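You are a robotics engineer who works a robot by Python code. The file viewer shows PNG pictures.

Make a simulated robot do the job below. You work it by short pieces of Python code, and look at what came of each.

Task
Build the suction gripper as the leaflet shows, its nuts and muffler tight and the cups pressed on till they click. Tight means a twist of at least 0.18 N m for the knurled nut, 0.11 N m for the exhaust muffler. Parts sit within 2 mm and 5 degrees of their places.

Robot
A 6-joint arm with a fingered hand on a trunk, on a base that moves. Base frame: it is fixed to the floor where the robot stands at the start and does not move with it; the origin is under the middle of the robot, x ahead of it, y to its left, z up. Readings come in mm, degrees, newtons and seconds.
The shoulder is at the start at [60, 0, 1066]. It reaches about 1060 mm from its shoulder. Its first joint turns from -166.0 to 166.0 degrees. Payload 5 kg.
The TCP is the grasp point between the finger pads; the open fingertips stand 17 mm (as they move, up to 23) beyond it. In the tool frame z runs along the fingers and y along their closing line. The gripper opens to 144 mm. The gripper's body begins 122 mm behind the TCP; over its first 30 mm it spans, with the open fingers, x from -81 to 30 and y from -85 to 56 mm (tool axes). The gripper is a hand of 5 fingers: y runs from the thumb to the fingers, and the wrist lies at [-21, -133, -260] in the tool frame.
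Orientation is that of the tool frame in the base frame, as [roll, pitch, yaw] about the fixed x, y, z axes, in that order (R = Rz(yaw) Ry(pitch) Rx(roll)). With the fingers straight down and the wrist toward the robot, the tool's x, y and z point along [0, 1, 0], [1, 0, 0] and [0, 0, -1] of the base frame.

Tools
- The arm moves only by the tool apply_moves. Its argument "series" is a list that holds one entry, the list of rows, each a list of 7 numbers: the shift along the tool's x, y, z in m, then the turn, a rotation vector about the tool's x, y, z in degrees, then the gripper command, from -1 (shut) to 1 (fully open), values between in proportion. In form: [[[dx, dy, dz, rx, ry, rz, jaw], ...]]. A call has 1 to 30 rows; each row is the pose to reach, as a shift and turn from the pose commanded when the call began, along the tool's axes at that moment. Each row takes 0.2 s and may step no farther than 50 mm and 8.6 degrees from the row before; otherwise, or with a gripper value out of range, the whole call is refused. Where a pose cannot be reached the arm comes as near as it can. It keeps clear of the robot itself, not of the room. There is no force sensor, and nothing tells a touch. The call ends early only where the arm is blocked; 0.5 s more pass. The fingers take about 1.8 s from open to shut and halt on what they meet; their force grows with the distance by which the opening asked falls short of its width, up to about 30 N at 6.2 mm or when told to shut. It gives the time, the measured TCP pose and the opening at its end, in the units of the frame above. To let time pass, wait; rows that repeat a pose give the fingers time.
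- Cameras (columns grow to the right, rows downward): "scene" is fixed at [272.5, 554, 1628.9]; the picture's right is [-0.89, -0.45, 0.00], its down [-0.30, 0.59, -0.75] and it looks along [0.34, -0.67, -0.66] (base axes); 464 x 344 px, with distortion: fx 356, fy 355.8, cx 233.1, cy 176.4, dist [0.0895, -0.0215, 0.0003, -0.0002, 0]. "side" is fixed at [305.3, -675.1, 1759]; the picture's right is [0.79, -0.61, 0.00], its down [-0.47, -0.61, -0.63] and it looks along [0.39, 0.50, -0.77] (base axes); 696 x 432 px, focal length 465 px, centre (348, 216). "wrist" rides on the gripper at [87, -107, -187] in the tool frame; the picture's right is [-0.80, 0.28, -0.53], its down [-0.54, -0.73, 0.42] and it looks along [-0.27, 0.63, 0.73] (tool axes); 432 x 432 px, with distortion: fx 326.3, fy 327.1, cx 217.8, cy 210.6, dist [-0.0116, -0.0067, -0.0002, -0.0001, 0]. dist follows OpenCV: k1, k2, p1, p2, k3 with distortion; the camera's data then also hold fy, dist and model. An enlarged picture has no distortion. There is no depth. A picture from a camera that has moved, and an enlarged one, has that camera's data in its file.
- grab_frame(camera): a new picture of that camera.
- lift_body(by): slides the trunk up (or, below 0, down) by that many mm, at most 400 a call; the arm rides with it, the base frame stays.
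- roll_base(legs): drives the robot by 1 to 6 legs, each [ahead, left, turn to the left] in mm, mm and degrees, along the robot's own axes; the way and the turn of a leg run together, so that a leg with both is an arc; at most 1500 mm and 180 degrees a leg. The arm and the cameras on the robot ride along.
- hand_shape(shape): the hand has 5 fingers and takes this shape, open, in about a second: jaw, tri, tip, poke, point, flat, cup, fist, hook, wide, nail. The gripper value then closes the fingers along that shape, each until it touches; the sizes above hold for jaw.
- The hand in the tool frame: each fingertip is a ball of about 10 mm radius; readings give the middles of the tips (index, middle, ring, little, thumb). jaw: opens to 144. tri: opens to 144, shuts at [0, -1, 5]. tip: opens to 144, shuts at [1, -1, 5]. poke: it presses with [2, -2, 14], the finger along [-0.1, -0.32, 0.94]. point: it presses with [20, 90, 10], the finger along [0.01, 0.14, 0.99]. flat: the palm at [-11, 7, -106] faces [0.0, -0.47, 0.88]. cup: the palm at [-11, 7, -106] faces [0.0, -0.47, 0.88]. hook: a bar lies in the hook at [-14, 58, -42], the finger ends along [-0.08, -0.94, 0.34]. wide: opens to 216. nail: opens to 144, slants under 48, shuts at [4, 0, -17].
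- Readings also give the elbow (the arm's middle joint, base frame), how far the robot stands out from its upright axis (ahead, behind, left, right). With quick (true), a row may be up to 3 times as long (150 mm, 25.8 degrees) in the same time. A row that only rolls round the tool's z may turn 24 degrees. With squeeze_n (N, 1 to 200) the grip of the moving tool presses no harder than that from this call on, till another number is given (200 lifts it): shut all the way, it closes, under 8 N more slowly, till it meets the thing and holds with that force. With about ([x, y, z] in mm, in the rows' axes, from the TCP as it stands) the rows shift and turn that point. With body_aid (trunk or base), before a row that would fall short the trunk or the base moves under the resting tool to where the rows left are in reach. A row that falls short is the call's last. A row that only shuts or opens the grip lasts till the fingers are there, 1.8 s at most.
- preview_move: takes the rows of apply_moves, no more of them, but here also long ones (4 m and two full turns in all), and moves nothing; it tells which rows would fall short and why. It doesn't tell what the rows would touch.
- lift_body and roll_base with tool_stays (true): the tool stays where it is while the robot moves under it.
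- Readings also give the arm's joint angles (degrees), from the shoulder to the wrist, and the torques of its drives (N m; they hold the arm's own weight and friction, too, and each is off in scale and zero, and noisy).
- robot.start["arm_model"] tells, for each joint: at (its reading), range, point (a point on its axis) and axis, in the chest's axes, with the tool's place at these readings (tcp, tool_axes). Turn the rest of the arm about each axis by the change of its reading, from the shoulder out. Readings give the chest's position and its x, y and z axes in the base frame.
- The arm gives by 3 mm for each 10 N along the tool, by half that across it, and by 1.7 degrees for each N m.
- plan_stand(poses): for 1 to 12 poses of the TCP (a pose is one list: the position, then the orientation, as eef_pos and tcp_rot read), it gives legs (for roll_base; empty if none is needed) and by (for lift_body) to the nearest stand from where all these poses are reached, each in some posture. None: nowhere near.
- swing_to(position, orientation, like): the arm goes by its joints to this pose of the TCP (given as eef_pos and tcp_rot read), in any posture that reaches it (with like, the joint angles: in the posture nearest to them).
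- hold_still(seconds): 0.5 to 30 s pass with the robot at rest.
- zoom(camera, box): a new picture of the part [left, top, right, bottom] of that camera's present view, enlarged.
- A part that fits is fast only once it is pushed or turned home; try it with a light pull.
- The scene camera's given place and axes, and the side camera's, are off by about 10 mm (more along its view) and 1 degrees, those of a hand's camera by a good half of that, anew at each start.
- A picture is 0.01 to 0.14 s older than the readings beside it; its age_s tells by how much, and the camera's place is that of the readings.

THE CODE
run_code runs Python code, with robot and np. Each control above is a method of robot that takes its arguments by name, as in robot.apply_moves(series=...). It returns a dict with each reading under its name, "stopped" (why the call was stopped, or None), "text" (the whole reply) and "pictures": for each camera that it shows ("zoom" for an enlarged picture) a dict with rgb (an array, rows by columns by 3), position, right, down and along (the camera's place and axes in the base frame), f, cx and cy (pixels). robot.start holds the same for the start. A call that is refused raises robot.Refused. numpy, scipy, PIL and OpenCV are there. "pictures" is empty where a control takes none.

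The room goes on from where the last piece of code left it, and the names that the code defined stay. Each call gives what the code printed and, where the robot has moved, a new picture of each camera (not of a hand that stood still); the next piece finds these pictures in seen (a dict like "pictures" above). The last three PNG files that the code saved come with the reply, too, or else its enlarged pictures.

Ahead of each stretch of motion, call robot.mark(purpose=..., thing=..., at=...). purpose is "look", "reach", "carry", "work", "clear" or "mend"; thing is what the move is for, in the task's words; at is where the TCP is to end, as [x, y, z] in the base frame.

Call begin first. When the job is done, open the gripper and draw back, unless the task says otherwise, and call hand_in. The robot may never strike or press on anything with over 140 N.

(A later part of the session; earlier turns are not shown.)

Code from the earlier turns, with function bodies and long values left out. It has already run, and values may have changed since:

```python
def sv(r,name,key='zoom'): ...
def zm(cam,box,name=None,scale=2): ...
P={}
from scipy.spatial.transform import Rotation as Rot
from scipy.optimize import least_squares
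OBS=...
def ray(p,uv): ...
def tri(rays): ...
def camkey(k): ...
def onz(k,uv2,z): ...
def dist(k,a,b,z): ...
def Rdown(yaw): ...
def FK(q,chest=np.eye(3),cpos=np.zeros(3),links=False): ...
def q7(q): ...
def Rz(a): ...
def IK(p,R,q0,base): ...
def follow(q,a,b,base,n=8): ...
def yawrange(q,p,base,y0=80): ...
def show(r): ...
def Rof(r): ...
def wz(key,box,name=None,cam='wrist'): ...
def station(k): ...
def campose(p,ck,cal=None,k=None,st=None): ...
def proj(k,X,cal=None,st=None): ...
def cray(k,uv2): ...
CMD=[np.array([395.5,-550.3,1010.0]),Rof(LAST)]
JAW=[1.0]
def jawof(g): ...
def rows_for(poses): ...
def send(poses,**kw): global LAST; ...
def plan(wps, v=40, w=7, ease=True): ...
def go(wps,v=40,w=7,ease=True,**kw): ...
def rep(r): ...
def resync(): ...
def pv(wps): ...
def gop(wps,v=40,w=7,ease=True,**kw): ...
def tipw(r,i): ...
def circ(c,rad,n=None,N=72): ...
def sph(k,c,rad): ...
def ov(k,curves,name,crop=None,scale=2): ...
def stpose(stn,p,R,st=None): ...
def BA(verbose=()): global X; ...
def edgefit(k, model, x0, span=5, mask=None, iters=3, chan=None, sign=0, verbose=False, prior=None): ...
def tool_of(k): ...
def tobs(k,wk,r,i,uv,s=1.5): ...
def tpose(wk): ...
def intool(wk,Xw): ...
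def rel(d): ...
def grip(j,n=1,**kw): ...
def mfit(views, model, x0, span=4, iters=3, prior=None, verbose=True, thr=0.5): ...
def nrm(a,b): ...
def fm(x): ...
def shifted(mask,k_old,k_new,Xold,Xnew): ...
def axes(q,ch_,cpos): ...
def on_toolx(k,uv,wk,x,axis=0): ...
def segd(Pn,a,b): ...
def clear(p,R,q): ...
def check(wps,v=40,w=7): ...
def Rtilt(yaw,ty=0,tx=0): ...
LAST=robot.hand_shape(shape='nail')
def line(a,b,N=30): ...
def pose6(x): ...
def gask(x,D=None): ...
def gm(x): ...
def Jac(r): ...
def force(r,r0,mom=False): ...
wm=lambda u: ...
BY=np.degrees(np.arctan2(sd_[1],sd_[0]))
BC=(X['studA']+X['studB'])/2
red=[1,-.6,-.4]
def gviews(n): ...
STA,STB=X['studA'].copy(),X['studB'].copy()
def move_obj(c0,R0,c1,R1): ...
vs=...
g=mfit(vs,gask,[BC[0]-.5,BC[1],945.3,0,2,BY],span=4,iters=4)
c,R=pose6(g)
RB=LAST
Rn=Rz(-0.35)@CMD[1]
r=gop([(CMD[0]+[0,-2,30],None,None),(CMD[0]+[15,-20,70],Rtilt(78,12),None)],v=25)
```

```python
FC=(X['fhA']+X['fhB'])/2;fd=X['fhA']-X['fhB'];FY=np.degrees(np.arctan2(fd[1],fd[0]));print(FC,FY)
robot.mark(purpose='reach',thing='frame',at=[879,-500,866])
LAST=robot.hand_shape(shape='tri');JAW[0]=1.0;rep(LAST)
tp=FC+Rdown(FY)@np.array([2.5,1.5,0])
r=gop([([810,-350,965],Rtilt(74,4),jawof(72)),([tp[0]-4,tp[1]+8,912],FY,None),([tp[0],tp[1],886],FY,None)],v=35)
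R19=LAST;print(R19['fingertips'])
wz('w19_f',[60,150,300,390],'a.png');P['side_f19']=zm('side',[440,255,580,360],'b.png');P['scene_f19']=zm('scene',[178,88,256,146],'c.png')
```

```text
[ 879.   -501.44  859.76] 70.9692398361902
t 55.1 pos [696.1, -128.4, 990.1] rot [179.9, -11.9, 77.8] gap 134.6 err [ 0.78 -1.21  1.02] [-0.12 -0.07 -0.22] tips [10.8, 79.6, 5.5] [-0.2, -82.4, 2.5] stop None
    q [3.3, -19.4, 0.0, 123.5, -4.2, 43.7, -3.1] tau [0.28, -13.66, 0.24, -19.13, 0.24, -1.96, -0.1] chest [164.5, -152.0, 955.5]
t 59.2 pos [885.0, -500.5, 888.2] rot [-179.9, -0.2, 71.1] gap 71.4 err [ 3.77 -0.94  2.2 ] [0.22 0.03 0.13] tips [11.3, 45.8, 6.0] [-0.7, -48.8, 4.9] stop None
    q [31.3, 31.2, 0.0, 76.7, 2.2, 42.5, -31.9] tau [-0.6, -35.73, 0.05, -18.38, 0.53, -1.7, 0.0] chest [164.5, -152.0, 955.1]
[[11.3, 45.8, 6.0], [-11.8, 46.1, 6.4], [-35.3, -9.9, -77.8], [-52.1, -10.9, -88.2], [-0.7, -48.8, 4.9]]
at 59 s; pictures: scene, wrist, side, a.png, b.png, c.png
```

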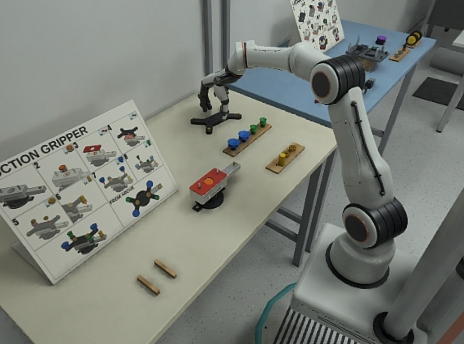

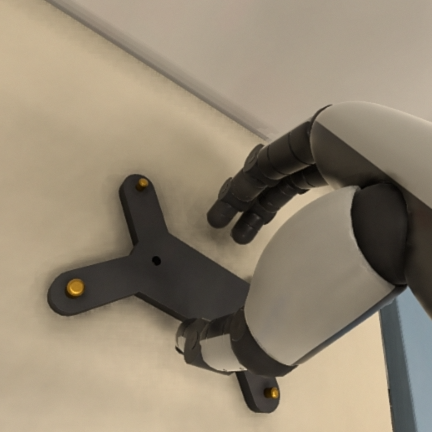

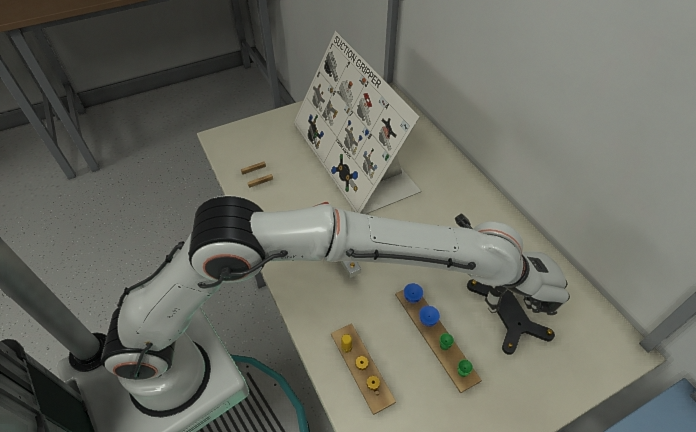

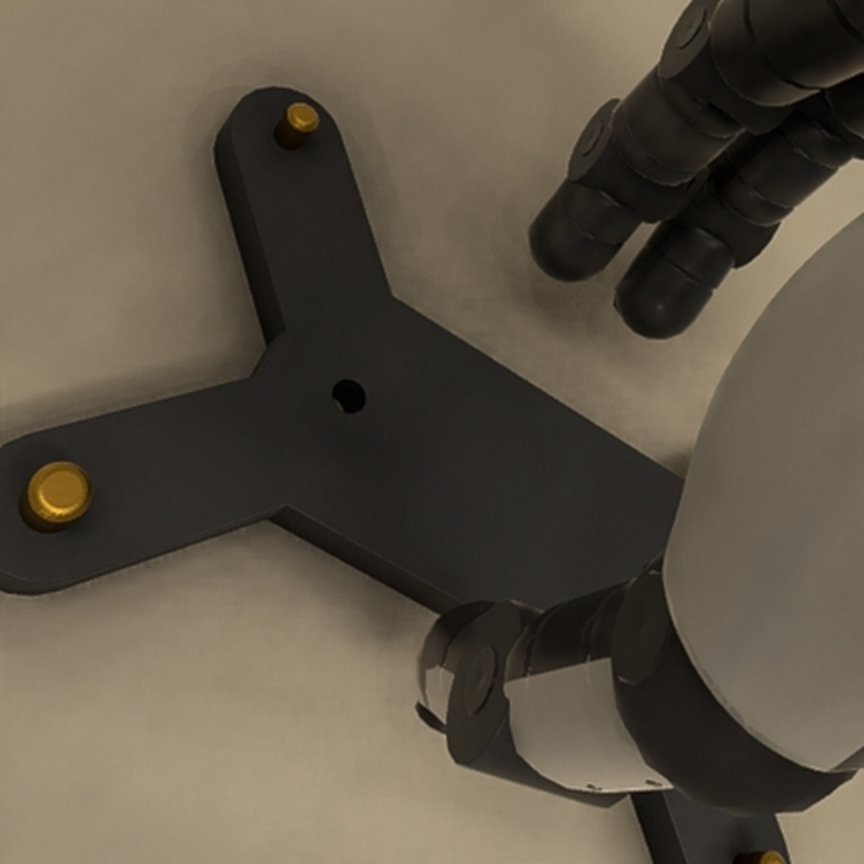

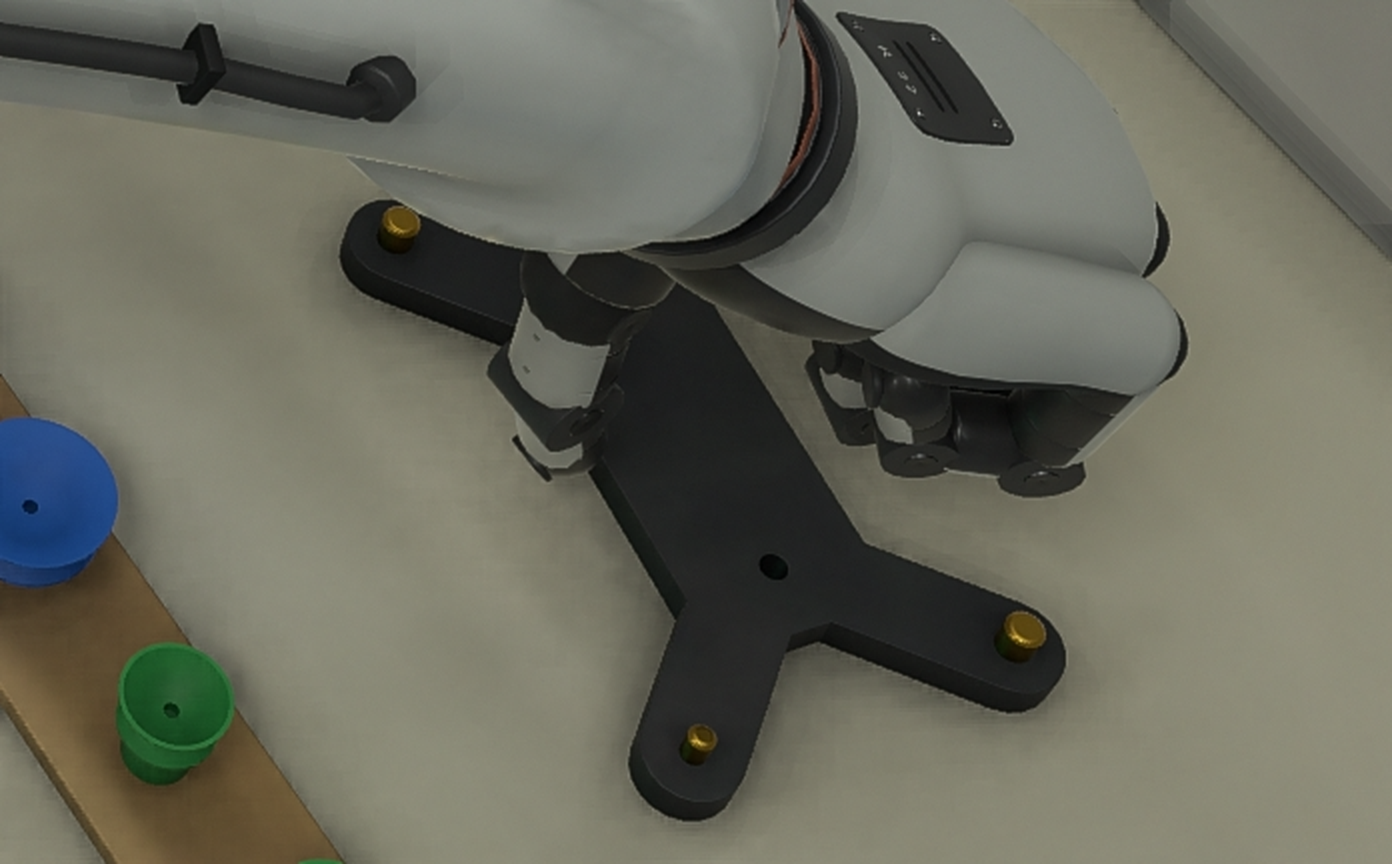

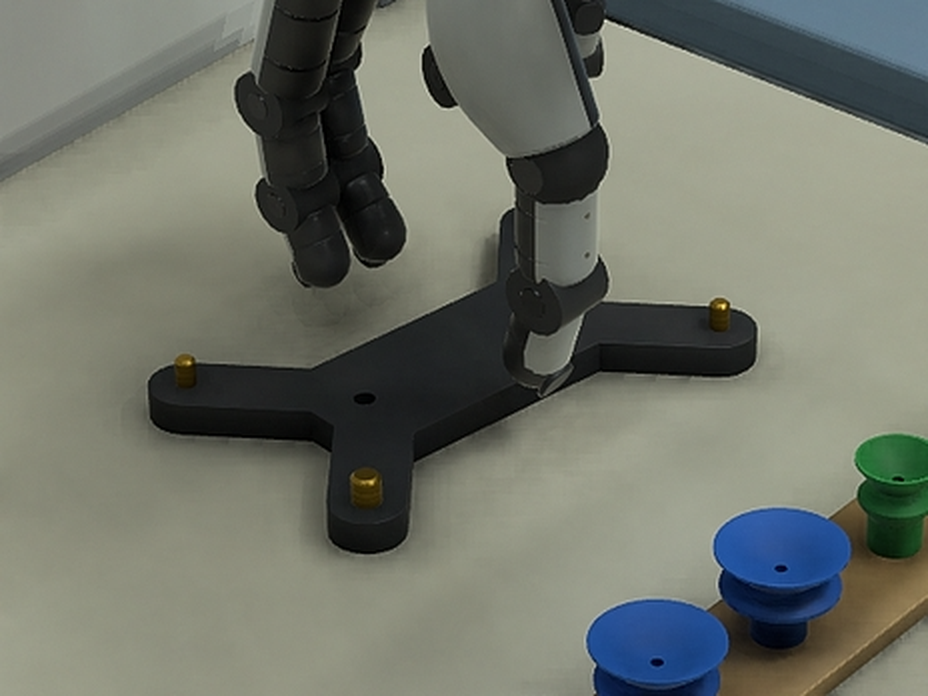

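```python
OBS['w19_f']=dict(fhA=(348.5,396.5),fbA=(60,490),fgA=(303,116.5))
tobs('w19_f','w19_f',R19,0,(569,241));tobs('w19_f','w19_f',R19,1,(657,297));tobs('scene_f19','w19_f',R19,0,(321,258),2);tobs('scene_f19','w19_f',R19,1,(378,235),2)
BA(['fhA','fhB','fbA','fgA','studA'])
FC=(X['fhA']+X['fhB'])/2;fd=X['fhA']-X['fhB'];ft=intool('w19_f',FC);dt=tpose('w19_f')[1].T@fd;print(ft,dt,tpose('w19_f')[0])
```

```text
{'side': array([ 9.05,  6.13, -9.22,  0.55, -0.58, -0.16]), 'scene': array([ 9.86,  1.25, -1.05,  0.01, -0.24, -1.52]), 'wrist': array([-0.96,  7.69, -3.5 ,  0.19, -0.11, -0.12])} cost 76.3 sd wrist [0.39 0.41 0.8  0.08 0.08 0.07]
{'w19': array([ 0.53, -0.93,  0.03, -0.01,  0.02, -0.01]), 'w2': array([-0.29,  0.09,  0.87,  0.13,  0.02, -0.05]), 'w3': array([-0.38, -0.15, -0.57, -0.09,  0.06,  0.03]), 'w4': array([ 0.16,  0.11,  0.12, -0.01,  0.01,  0.02])}
tips [('side_f4', [0.7, -0.3]), ('w10_f', [-4.8, -3.2]), ('w10_f', [3.8, -3.7]), ('side_f10', [3.4, 0.4]), ('w19_f', [8.0, -0.4]), ('w19_f', [-0.6, -2.2]), ('scene_f19', [3.8, -3.5]), ('scene_f19', [-1.4, -3.2])]
fhA [ 891.7  -463.18  860.12] [0.59 0.51 0.74] [('w0_cups', [-0.4, 0.3]), ('side_fr', [-0.0, 0.4]), ('scene_f', [0.2, -0.4]), ('w1_fram', [-0.8, -0.8]), ('w2_cups', [-0.8, 0.4]), ('w19_f', [1.1, -0.4])]
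fhB [ 865.67 -538.99  860.12] [0.63 0.53 0.75] [('w0_cups', [-0.1, 0.4]), ('side_fr', [0.4, 0.3]), ('scene_f', [0.1, -0.5]), ('w1_fram', [-0.5, -0.8]), ('w2_cups', [-0.3, 0.3])]
fbA [ 860.41 -411.72  869.64] [0.57 0.49 0.73] [('w0_cups', [1.3, -0.9]), ('side_fr', [-1.2, 0.3]), ('scene_f', [-0.3, 0.4]), ('w1_fram', [0.0, 0.5]), ('w2_cups', [1.1, -0.3]), ('w19_f', [-0.2, -0.1])]
fgA [ 947.51 -441.83  869.49] [0.62 0.53 0.75] [('w0_cups', [-0.2, -0.5]), ('side_fr', [0.2, -0.6]), ('scene_f', [0.3, 0.3]), ('w1_fram', [1.3, 0.1]), ('w2_cups', [-0.6, 0.0]), ('w19_f', [-0.2, 0.4])]
studA [685.15 -67.81 940.52] [0.54 0.47 0.68] [('side_bo', [0.8, -0.7]), ('scene_b', [0.1, -0.1]), ('w3_body', [-0.6, 0.4])]
[-2.81 -4.57 27.37] [80.16  0.15  0.35] [ 883.94 -500.04  887.49]
at 59 s; pictures: none, as the robot has not moved
```

```python
r=gop([(rel([-2.4,-3.1,9]),None,None),(rel([-2.4,-3.1,18.5]),None,jawof(64))],v=8);RB=r;print(force(r,R19))
for st_ in (1.8,1.2,1.2):
    r=send([(CMD[0]+[0,0,-st_],CMD[1],JAW[0])]);F=force(r,R19);print(r['eef_pos'],F,r['finger_gap'])
    if F[2]>2: break
r=grip(-1,squeeze_n=18);print(force(r,R19),r['fingertips'])
wz('w20_f',[60,150,300,390],'a.png');P['scene_f20']=zm('scene',[178,88,256,146],'c.png')
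```

```text
t 60.7 pos [878.9, -501.8, 868.1] rot [-179.9, -0.2, 71.2] gap 63.6 err [ 1.38 -0.98  0.6 ] [0.22 0.03 0.23] tips [11.6, 41.7, 7.1] [-0.1, -43.4, 4.5] stop None
    q [31.6, 31.4, 0.0, 79.3, 4.3, 39.5, -32.8] tau [-0.1, -35.96, 0.28, -18.09, 0.56, -1.65, -0.07] chest [164.5, -152.0, 955.1]
[ 0.83  0.08 -0.26]
[877.9, -500.9, 867.3] [-0.5   0.17  0.54] 64.9
[877.9, -500.9, 867.1] [1.04 0.22 2.19] 64.9
t 62.1 pos [877.9, -501.1, 867.3] rot [-180.0, -0.2, 71.1] gap 53.1 err [ 0.38 -0.28  2.8 ] [ 0.19 -0.06  0.13] tips [11.7, 34.1, 6.3] [0.0, -38.1, 3.7] stop None
    q [31.7, 31.2, 0.0, 79.7, 4.7, 39.1, -32.8] tau [-0.8, -32.39, 0.5, -16.85, 0.3, -1.21, -0.07] chest [164.4, -152.0, 955.2]
[ 0.31 -0.27  3.86] [[11.7, 34.1, 6.3], [-12.2, 34.6, 5.2], [-34.5, -10.1, -79.8], [-52.1, -10.9, -88.2], [0.0, -38.1, 3.7]]
at 62 s; pictures: scene, wrist, side, a.png, c.png
```

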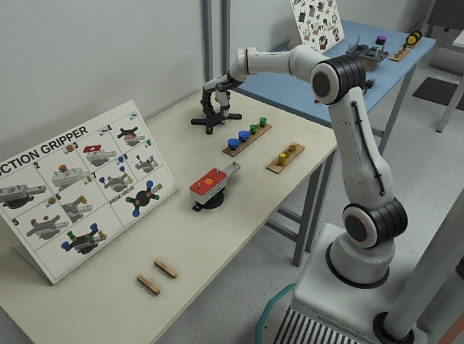

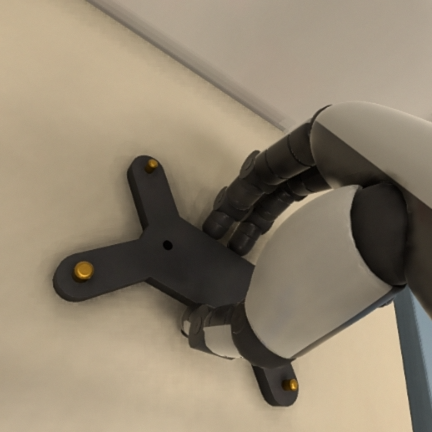

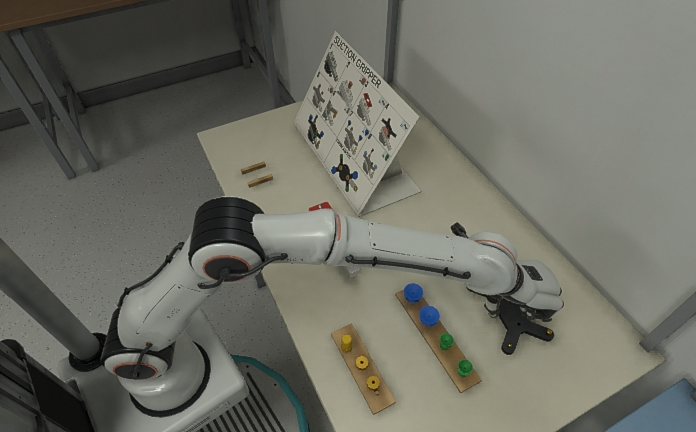

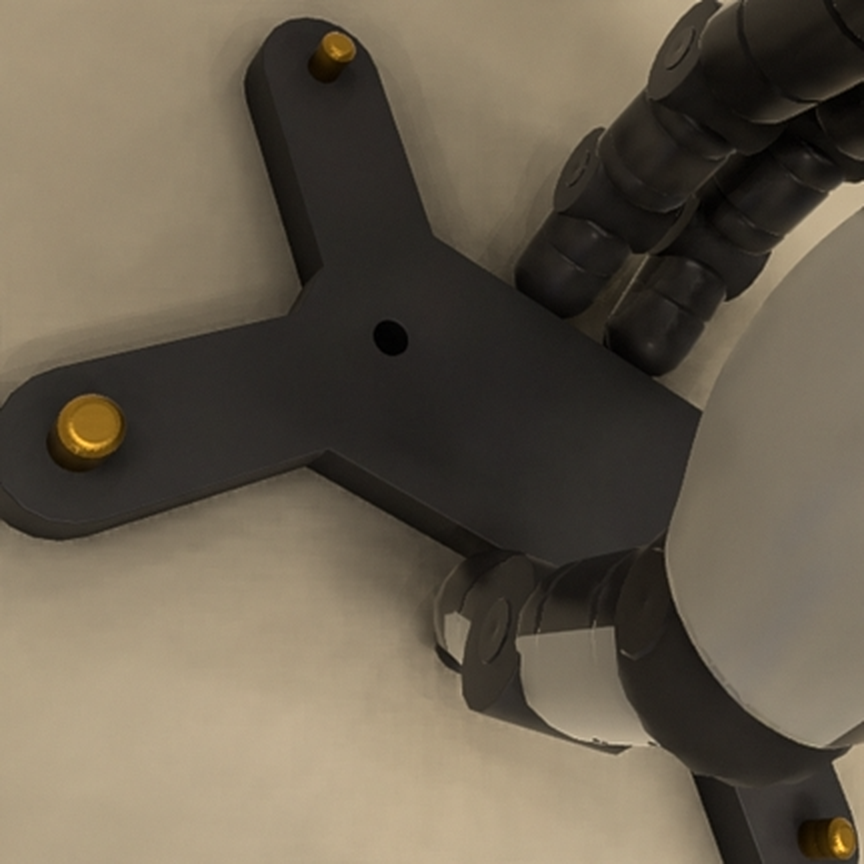

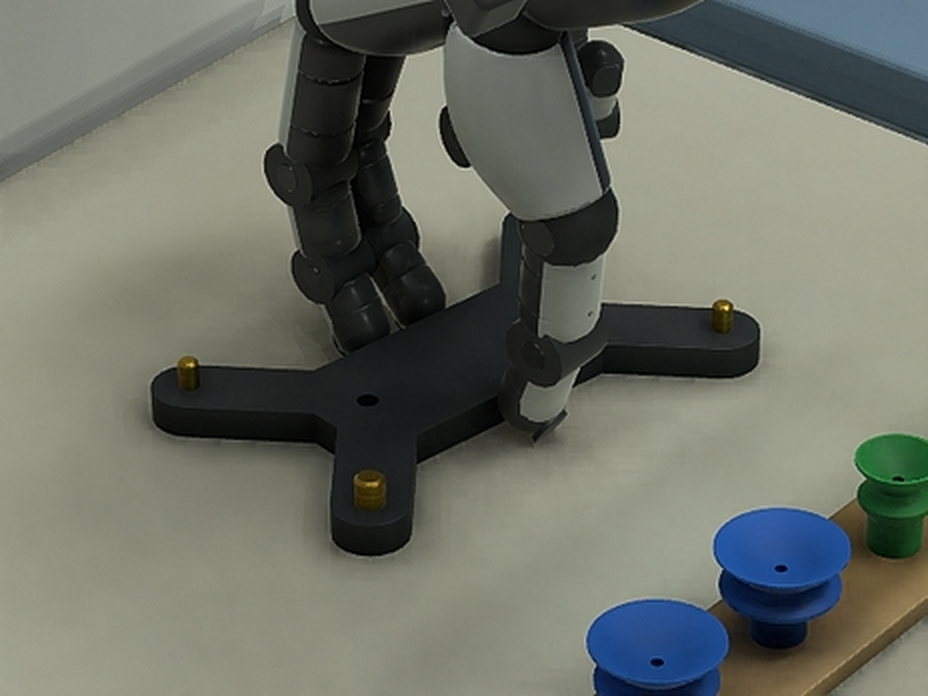

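```python
robot.mark(purpose='carry',thing='frame',at=[680,-107,940])
r=gop([(CMD[0]+[0,0,22],None,None)],v=7);print(force(r,R19),r['fingertips'])
wz('w21_f',[60,150,300,390],'a.png');P['scene_f21']=zm('scene',[178,88,256,146],'c.png')
```

```text
t 63.9 pos [877.7, -499.4, 887.2] rot [-179.9, -0.2, 71.1] gap 47.0 err [0.18 1.42 0.7 ] [0.22 0.03 0.13] tips [13.3, 32.0, 5.3] [0.1, -34.8, 3.9] stop None
    q [31.6, 30.2, 0.0, 78.3, 2.9, 41.8, -32.5] tau [0.19, -35.9, 0.15, -19.57, 0.68, -1.75, -0.02] chest [164.6, -152.0, 955.1]
[ 0.05  0.31 -1.06] [[13.3, 32.0, 5.3], [-13.2, 32.8, 5.2], [-35.6, -6.8, -92.1], [-51.7, -7.1, -99.4], [0.1, -34.8, 3.9]]
at 64 s; pictures: scene, wrist, side, a.png, c.png
```

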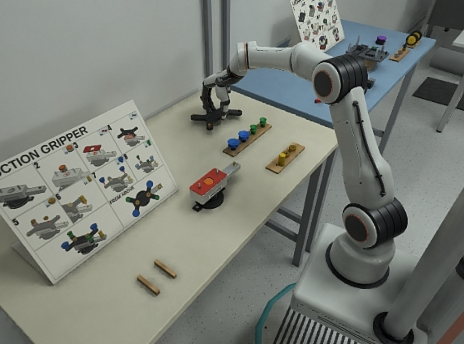

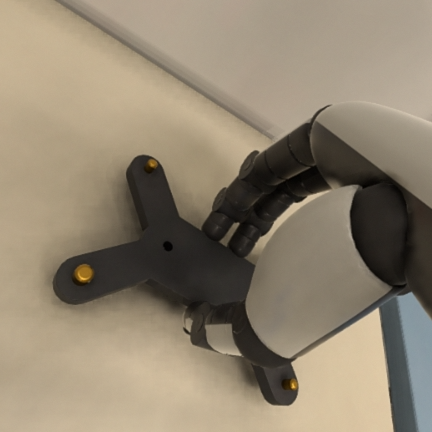

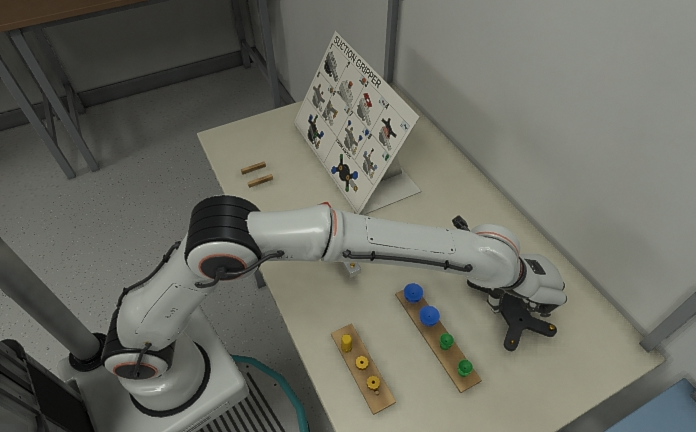

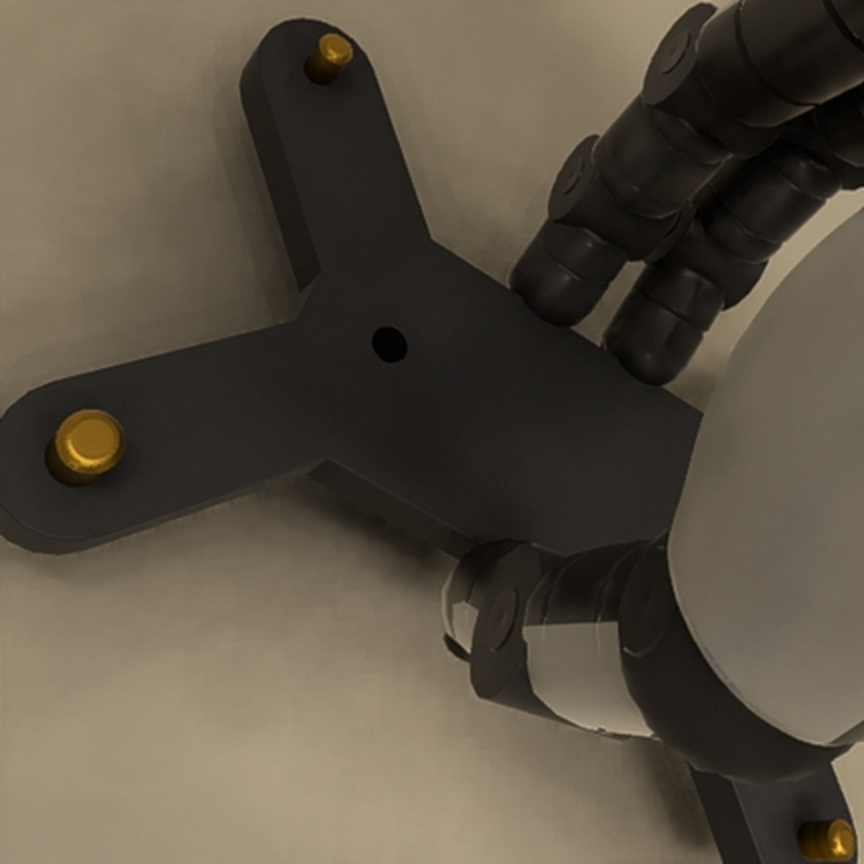

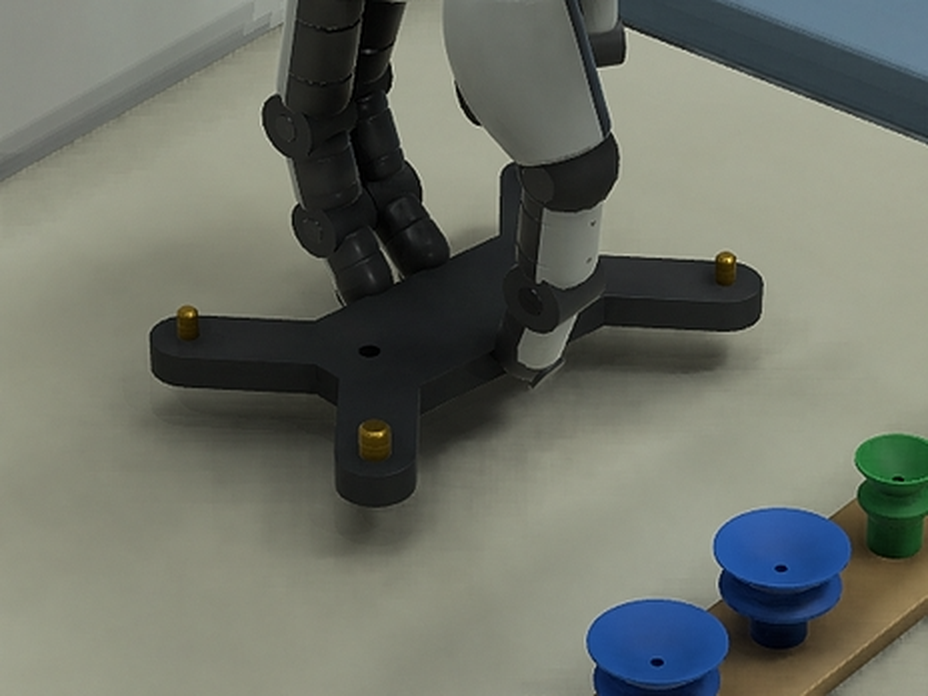

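```python
FY=np.degrees(np.arctan2(fd[1],fd[0]))
FL={n:(X[n]-FC)@Rz(FY) for n in['fhA','fhB','fbA','fbB','fgA','fgB']};print(FL)
for a,b_ in(('fhA','fhB'),('fbA','fbB'),('fgA','fgB')):
    m=(FL[a]+FL[b_]*[-1,-1,1])/2;FL[a]=m;FL[b_]=m*[-1,-1,1]
def pnp(obs,L,x0,sig=None):
    def res(x):
        c,R=pose6(x);return np.concatenate([(proj(k,c+R@L[n])*2-uv) for k,o in obs.items() for n,uv in o.items()])
    s=least_squares(res,x0);return s.x,s.fun
def rel6(wk,x):
    c,R=pose6(x);p,Rt=tpose(wk);return np.r_[(c-p)@Rt,(Rot.from_matrix(Rt.T@R@np.diag([1,-1,-1]))).as_euler('xyz',degrees=True)]
x,e=pnp({'w20_f':dict(fhA=(390.5,338),fbA=(94,425),fgA=(338,46),fgB=(842,835))},FL,[*FC,0,0,FY]);print(rel6('w20_f',x),e)
x,e=pnp({'w21_f':dict(fhA=(389.5,344),fbA=(91.5,440.5),fgA=(335,48.5),fgB=(841,837))},FL,[*FC,0,0,FY]);print(rel6('w21_f',x),e)
r=gop([([868,-370,895],74,None)],v=25);print(r['fingertips'])
wz('w22_f',[60,150,300,390],'a.png')
```

```text
{'fhA': array([40.08, -0.  ,  0.  ]), 'fhB': array([-40.08,  -0.  ,  -0.  ]), 'fbA': array([78.58, 46.3 ,  9.52]), 'fbB': array([-77.23, -45.86,   9.62]), 'fgA': array([ 78.39, -45.86,   9.36]), 'fgB': array([-77.73,  46.15,   9.38])}
[-0.1  -0.25  6.51  0.07 -0.17 -0.16] [-1.   -0.54  0.32  0.26  0.45  0.1   0.18  0.11]
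[-0.4  -1.06  6.53 -1.09  0.06 -0.93] [-1.05 -0.45  0.3   0.24  0.5   0.07  0.2   0.07]
t 66.0 pos [868.5, -370.2, 896.3] rot [-179.9, 0.0, 74.2] gap 47.0 err [ 0.5 -0.2  1.3] [0.03 0.1  0.2 ] tips [13.3, 32.0, 5.3] [0.1, -34.8, 3.9] stop None
    q [21.2, 19.2, 0.0, 93.1, -2.2, 35.8, -19.9] tau [-0.2, -30.88, 0.21, -19.38, 0.37, -1.9, -0.02] chest [164.5, -151.6, 955.1]
[[13.3, 32.0, 5.3], [-12.6, 32.4, 5.4], [-35.1, -5.6, -92.6], [-51.7, -7.1, -99.4], [0.1, -34.8, 3.9]]
at 66 s; pictures: scene, wrist, side, a.png
```

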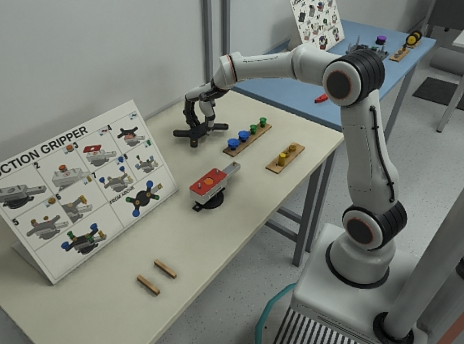

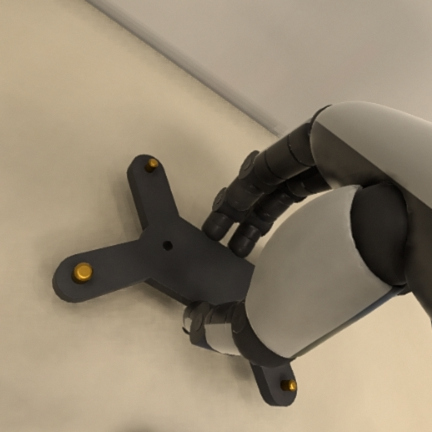

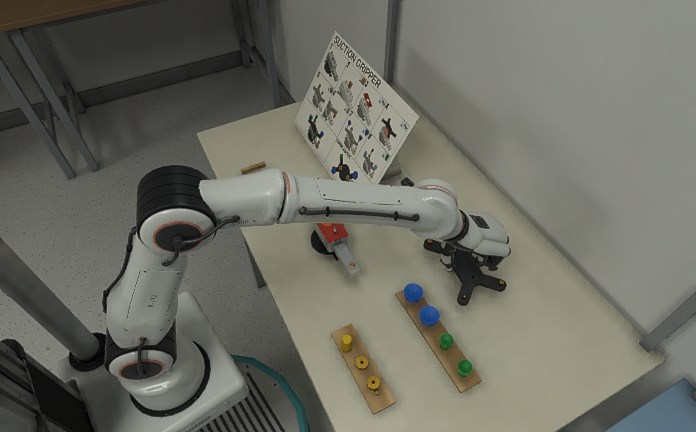

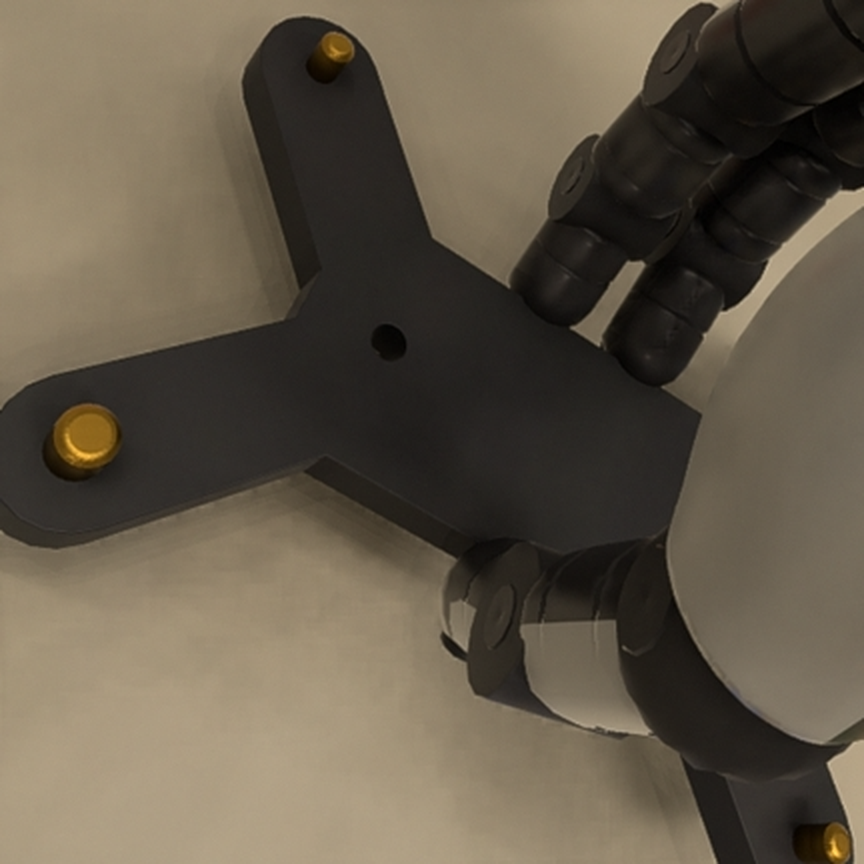

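```python
x,e=pnp({'w22_f':dict(fhA=(389,342),fbA=(89,436),fgA=(337,47),fgB=(836,841))},FL,[868,-370,889,0,0,74]);print(rel6('w22_f',x),e)
wps=[([800,-295,960],76,None),([705,-165,985],79,None),([BC[0]+1.5,BC[1]-3,977],BY-.3,None),([BC[0]+1,BC[1]-.5,965],BY-.3,None)]
check(wps)
r=gop(wps,v=28);R23=r;print(r['fingertips'])
wz('w23_f',[60,150,300,390],'a.png');P['side_f23']=zm('side',[265,172,395,266],'b.png');P['scene_f23']=zm('scene',[168,142,252,205],'c.png')
```

```text
[-0.16 -1.2   6.65 -1.41  0.1  -0.39] [-1.35  0.06  0.23  0.13  0.8  -0.11  0.29 -0.11]
min {'wrist': 267, 'fore': 261, 'palm': 152, 'cam': 159, 'fing': 87, 'wall': 174} end {'wrist': 332, 'fore': 344, 'palm': 152, 'cam': 300, 'fing': 87, 'wall': 396} [ -9. -19. 126. -29.  46.  17.] 0.0
t 70.0 pos [680.6, -107.3, 967.3] rot [180.0, 0.1, 80.0] gap 46.8 err [1.11 0.53 2.3 ] [-0.1   0.02  0.09] tips [13.3, 32.0, 5.3] [0.1, -34.8, 3.9] stop None
    q [-8.8, -19.4, 0.0, 125.3, -29.6, 46.4, 16.4] tau [0.17, -13.36, 0.39, -19.66, -0.7, -2.12, -0.06] chest [163.2, -152.5, 955.7]
[[13.3, 32.0, 5.3], [-12.6, 32.4, 5.4], [-35.1, -5.6, -92.6], [-51.7, -7.1, -99.4], [0.1, -34.8, 3.9]]
at 70 s; pictures: scene, wrist, side, a.png, b.png, c.png
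```

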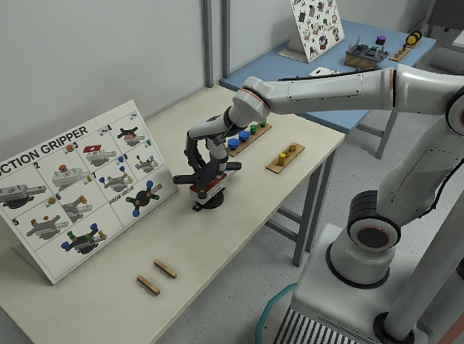

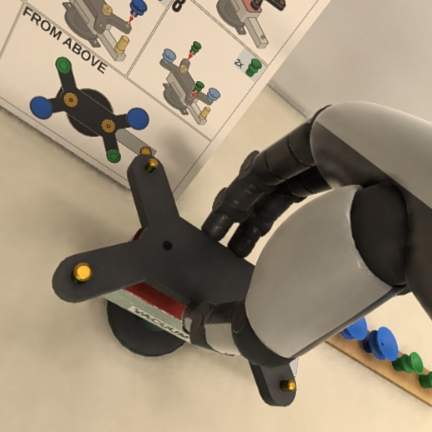

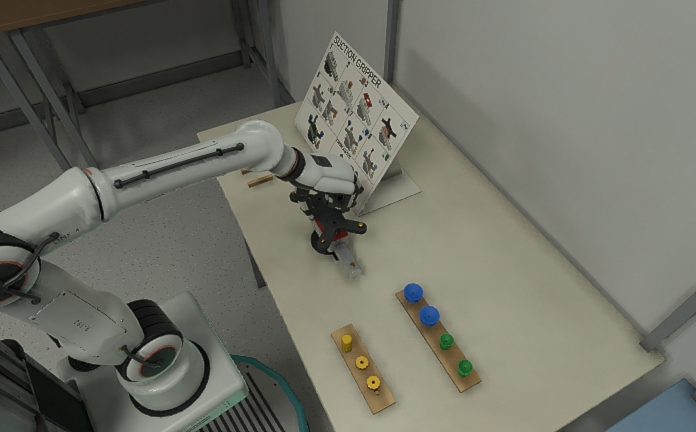

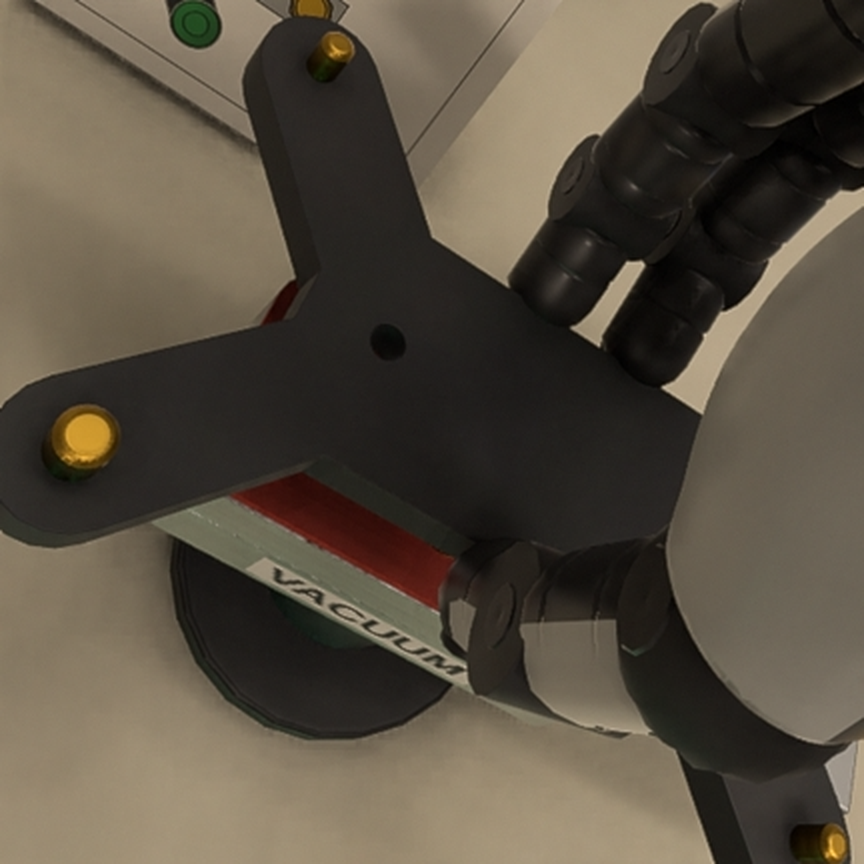

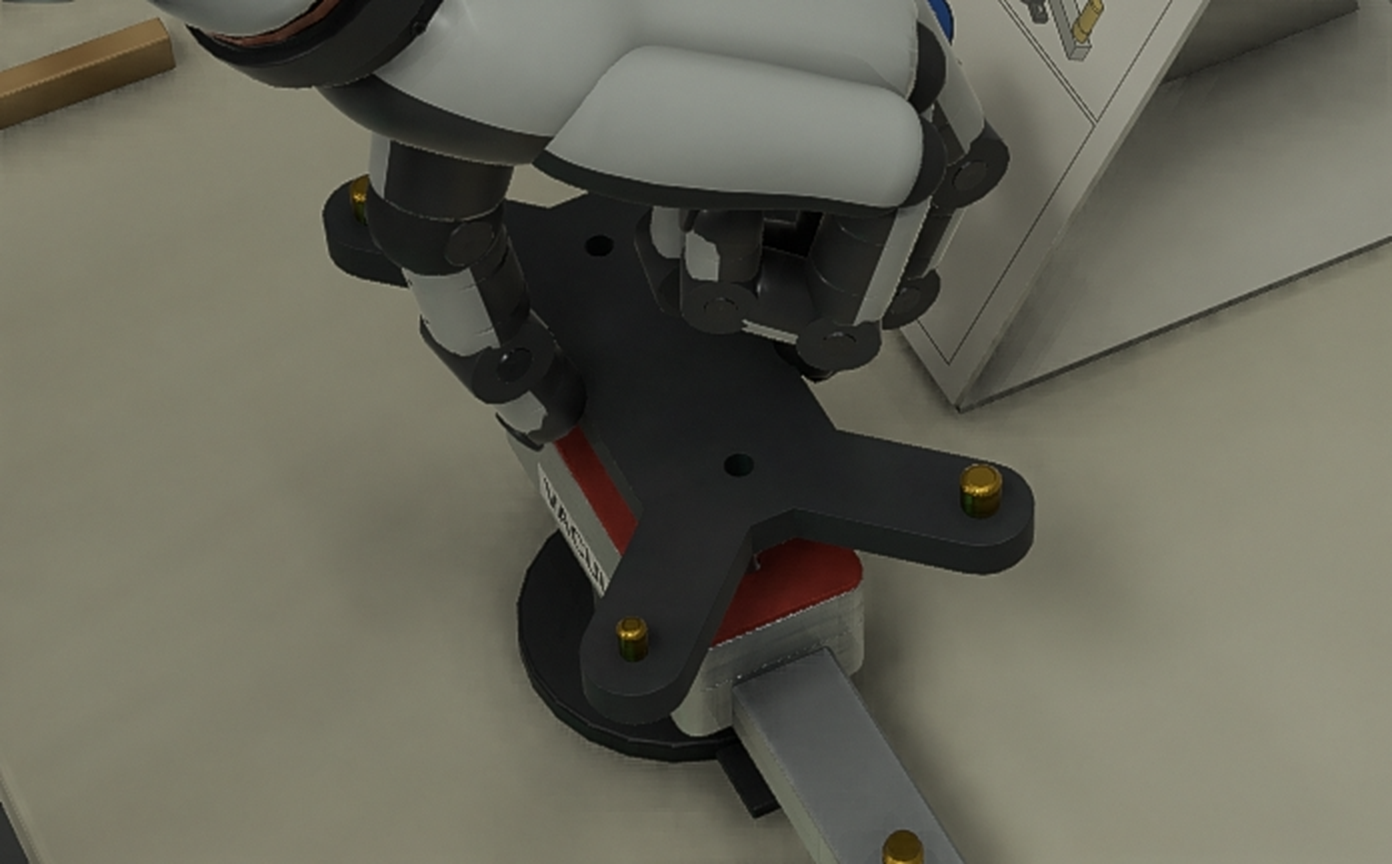

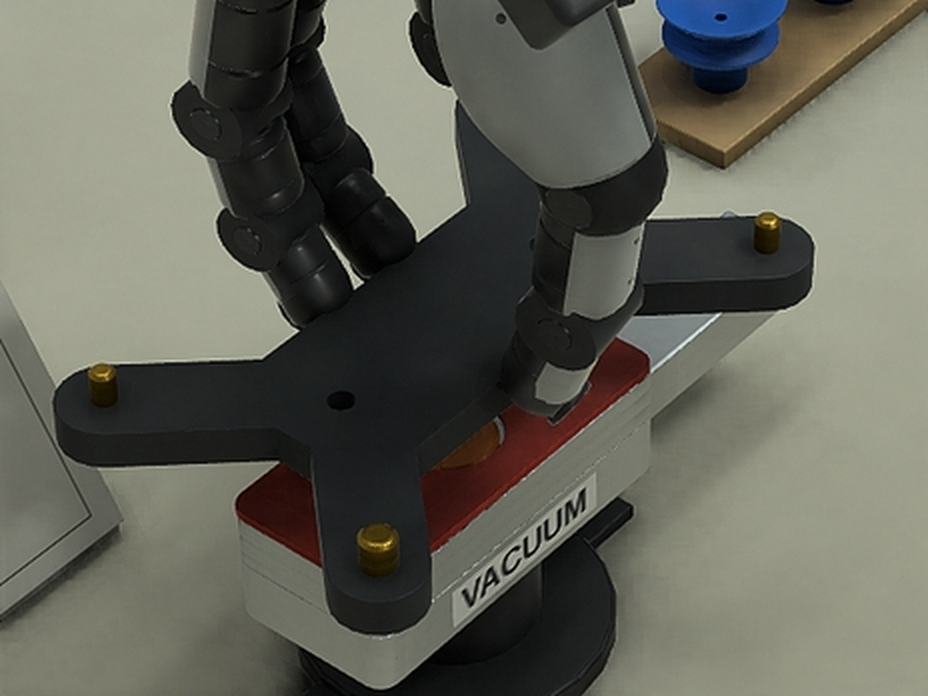

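```python
def t2(a,b,ka='side_body',kb='scene_body'): return tri([cray(ka,a),cray(kb,b)])[0]
STA=(t2((505,91),(264,317))+[0,0,0]);STB=t2((649,318),(478,147));SAb=t2((510,149),(268,385));SBb=t2((652,375),(479,214))
STA[:2]=(STA[:2]+SAb[:2])/2;STB[:2]=(STB[:2]+SBb[:2])/2;print(STA,STB,np.linalg.norm(STA-STB),SAb[2])
BC=(STA+STB)/2;sd_=STA-STB;BY=np.degrees(np.arctan2(sd_[1],sd_[0]))
x,e=pnp({'side_f23':dict(fhA=(599,245),fhB=(738.5,465),fbB=(981.5,476),fgB=(631,625)),'scene_f23':dict(fhA=(341,400),fbA=(377,534),fgA=(102,370),fgB=(768,217))},FL,[*BC[:2],960,0,0,BY]);print(x,e)
def fh(x):
    c,R=pose6(x);return [c+circ([s*40,0,0],3.6,N=36)@R.T for s in(1,-1)]
x0=x.copy()
x=mfit([('side_f23',0,None),('side_f23',1,None),('scene_f23',0,None)],fh,x0,span=2.5,thr=.2,prior=lambda x:np.r_[(x[3:5]-x0[3:5])*20]);print(x,BC,BY)
c,R=pose6(x);print('hole bottoms',c+R@[40,0,-11.7],c+R@[-40,0,-11.7]);F23=x;print(rel6('w23_f',x))
```

```text
[685.07 -67.71 940.47] [ 671.46 -146.74  940.5 ] 80.19449202188275 918.2538044841639
[ 677.99 -106.96  960.62   -1.24   -0.15   80.11] [ 1.01 -0.37  0.64 -1.32 -0.74  0.83  0.12 -0.28  0.05 -0.69  1.04  0.32 -0.22  0.64  0.41  0.59]
[('side_f23', 0, 36, 0.19), ('side_f23', 1, 36, 0.02), ('scene_f23', 0, 36, 0.01)]
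[ 677.95 -106.87  960.05   -1.24   -0.43   80.23] [ 678.27 -107.23  940.48] 80.22871321030995
hole bottoms [685.   -67.41 948.65] [ 671.42 -146.24  948.05]
[ 0.22 -1.38  7.2  -1.36  0.61 -0.39]
at 70 s; pictures: none, as the robot has not moved
```

```python
c,R=pose6(F23);cb=c+R@[0,0,-11.7];OFFV=np.array([0.3,0,2.])
p1,Rn=move_obj(cb,R,np.array([BC[0],BC[1],cb[2]-5]),pose6([0,0,0,0,0,BY])[1]);print(p1-CMD[0])
RB=LAST
r=gop([(p1,Rn,None),(p1+[0,0,-8],Rn,None)],v=2.5);F=force(r,RB);print(F)
if F[2]<3:
    r=gop([(CMD[0]+[0,0,-13],None,None)],v=4);F=force(r,RB);print(F)
P['side_f24']=zm('side',[265,172,395,266],'b.png');P['scene_f24']=zm('scene',[168,142,252,205],'c.png')
```

```text
[ 0.47 -0.34 -5.04]
t 71.9 pos [681.5, -108.2, 953.8] rot [-178.8, 0.5, 80.0] gap 46.8 err [ 1.54 -0.04  1.84] [-0.07 -0.02  0.08] tips [13.3, 32.0, 5.3] [0.7, -36.0, 4.5] stop None
    q [-8.4, -17.9, 0.0, 125.7, -28.9, 45.5, 16.1] tau [0.59, -13.81, 0.39, -19.69, -1.08, -2.16, -0.11] chest [163.1, -152.3, 955.7]
[ 0.08  1.49 -0.57]
t 73.5 pos [680.6, -108.3, 950.6] rot [-179.2, 0.4, 80.2] gap 46.5 err [ 0.64 -0.14 11.64] [-0.04 -0.43  0.28] tips [12.6, 30.9, 6.5] [0.0, -35.8, 3.2] stop None
    q [-8.5, -17.8, 0.0, 126.4, -29.1, 44.1, 17.1] tau [0.24, -4.81, 0.16, -9.94, -0.5, -0.66, -0.17] chest [162.9, -150.5, 956.0]
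[-2.8   0.2  19.54]
at 74 s; pictures: scene, wrist, side, b.png, c.png
```

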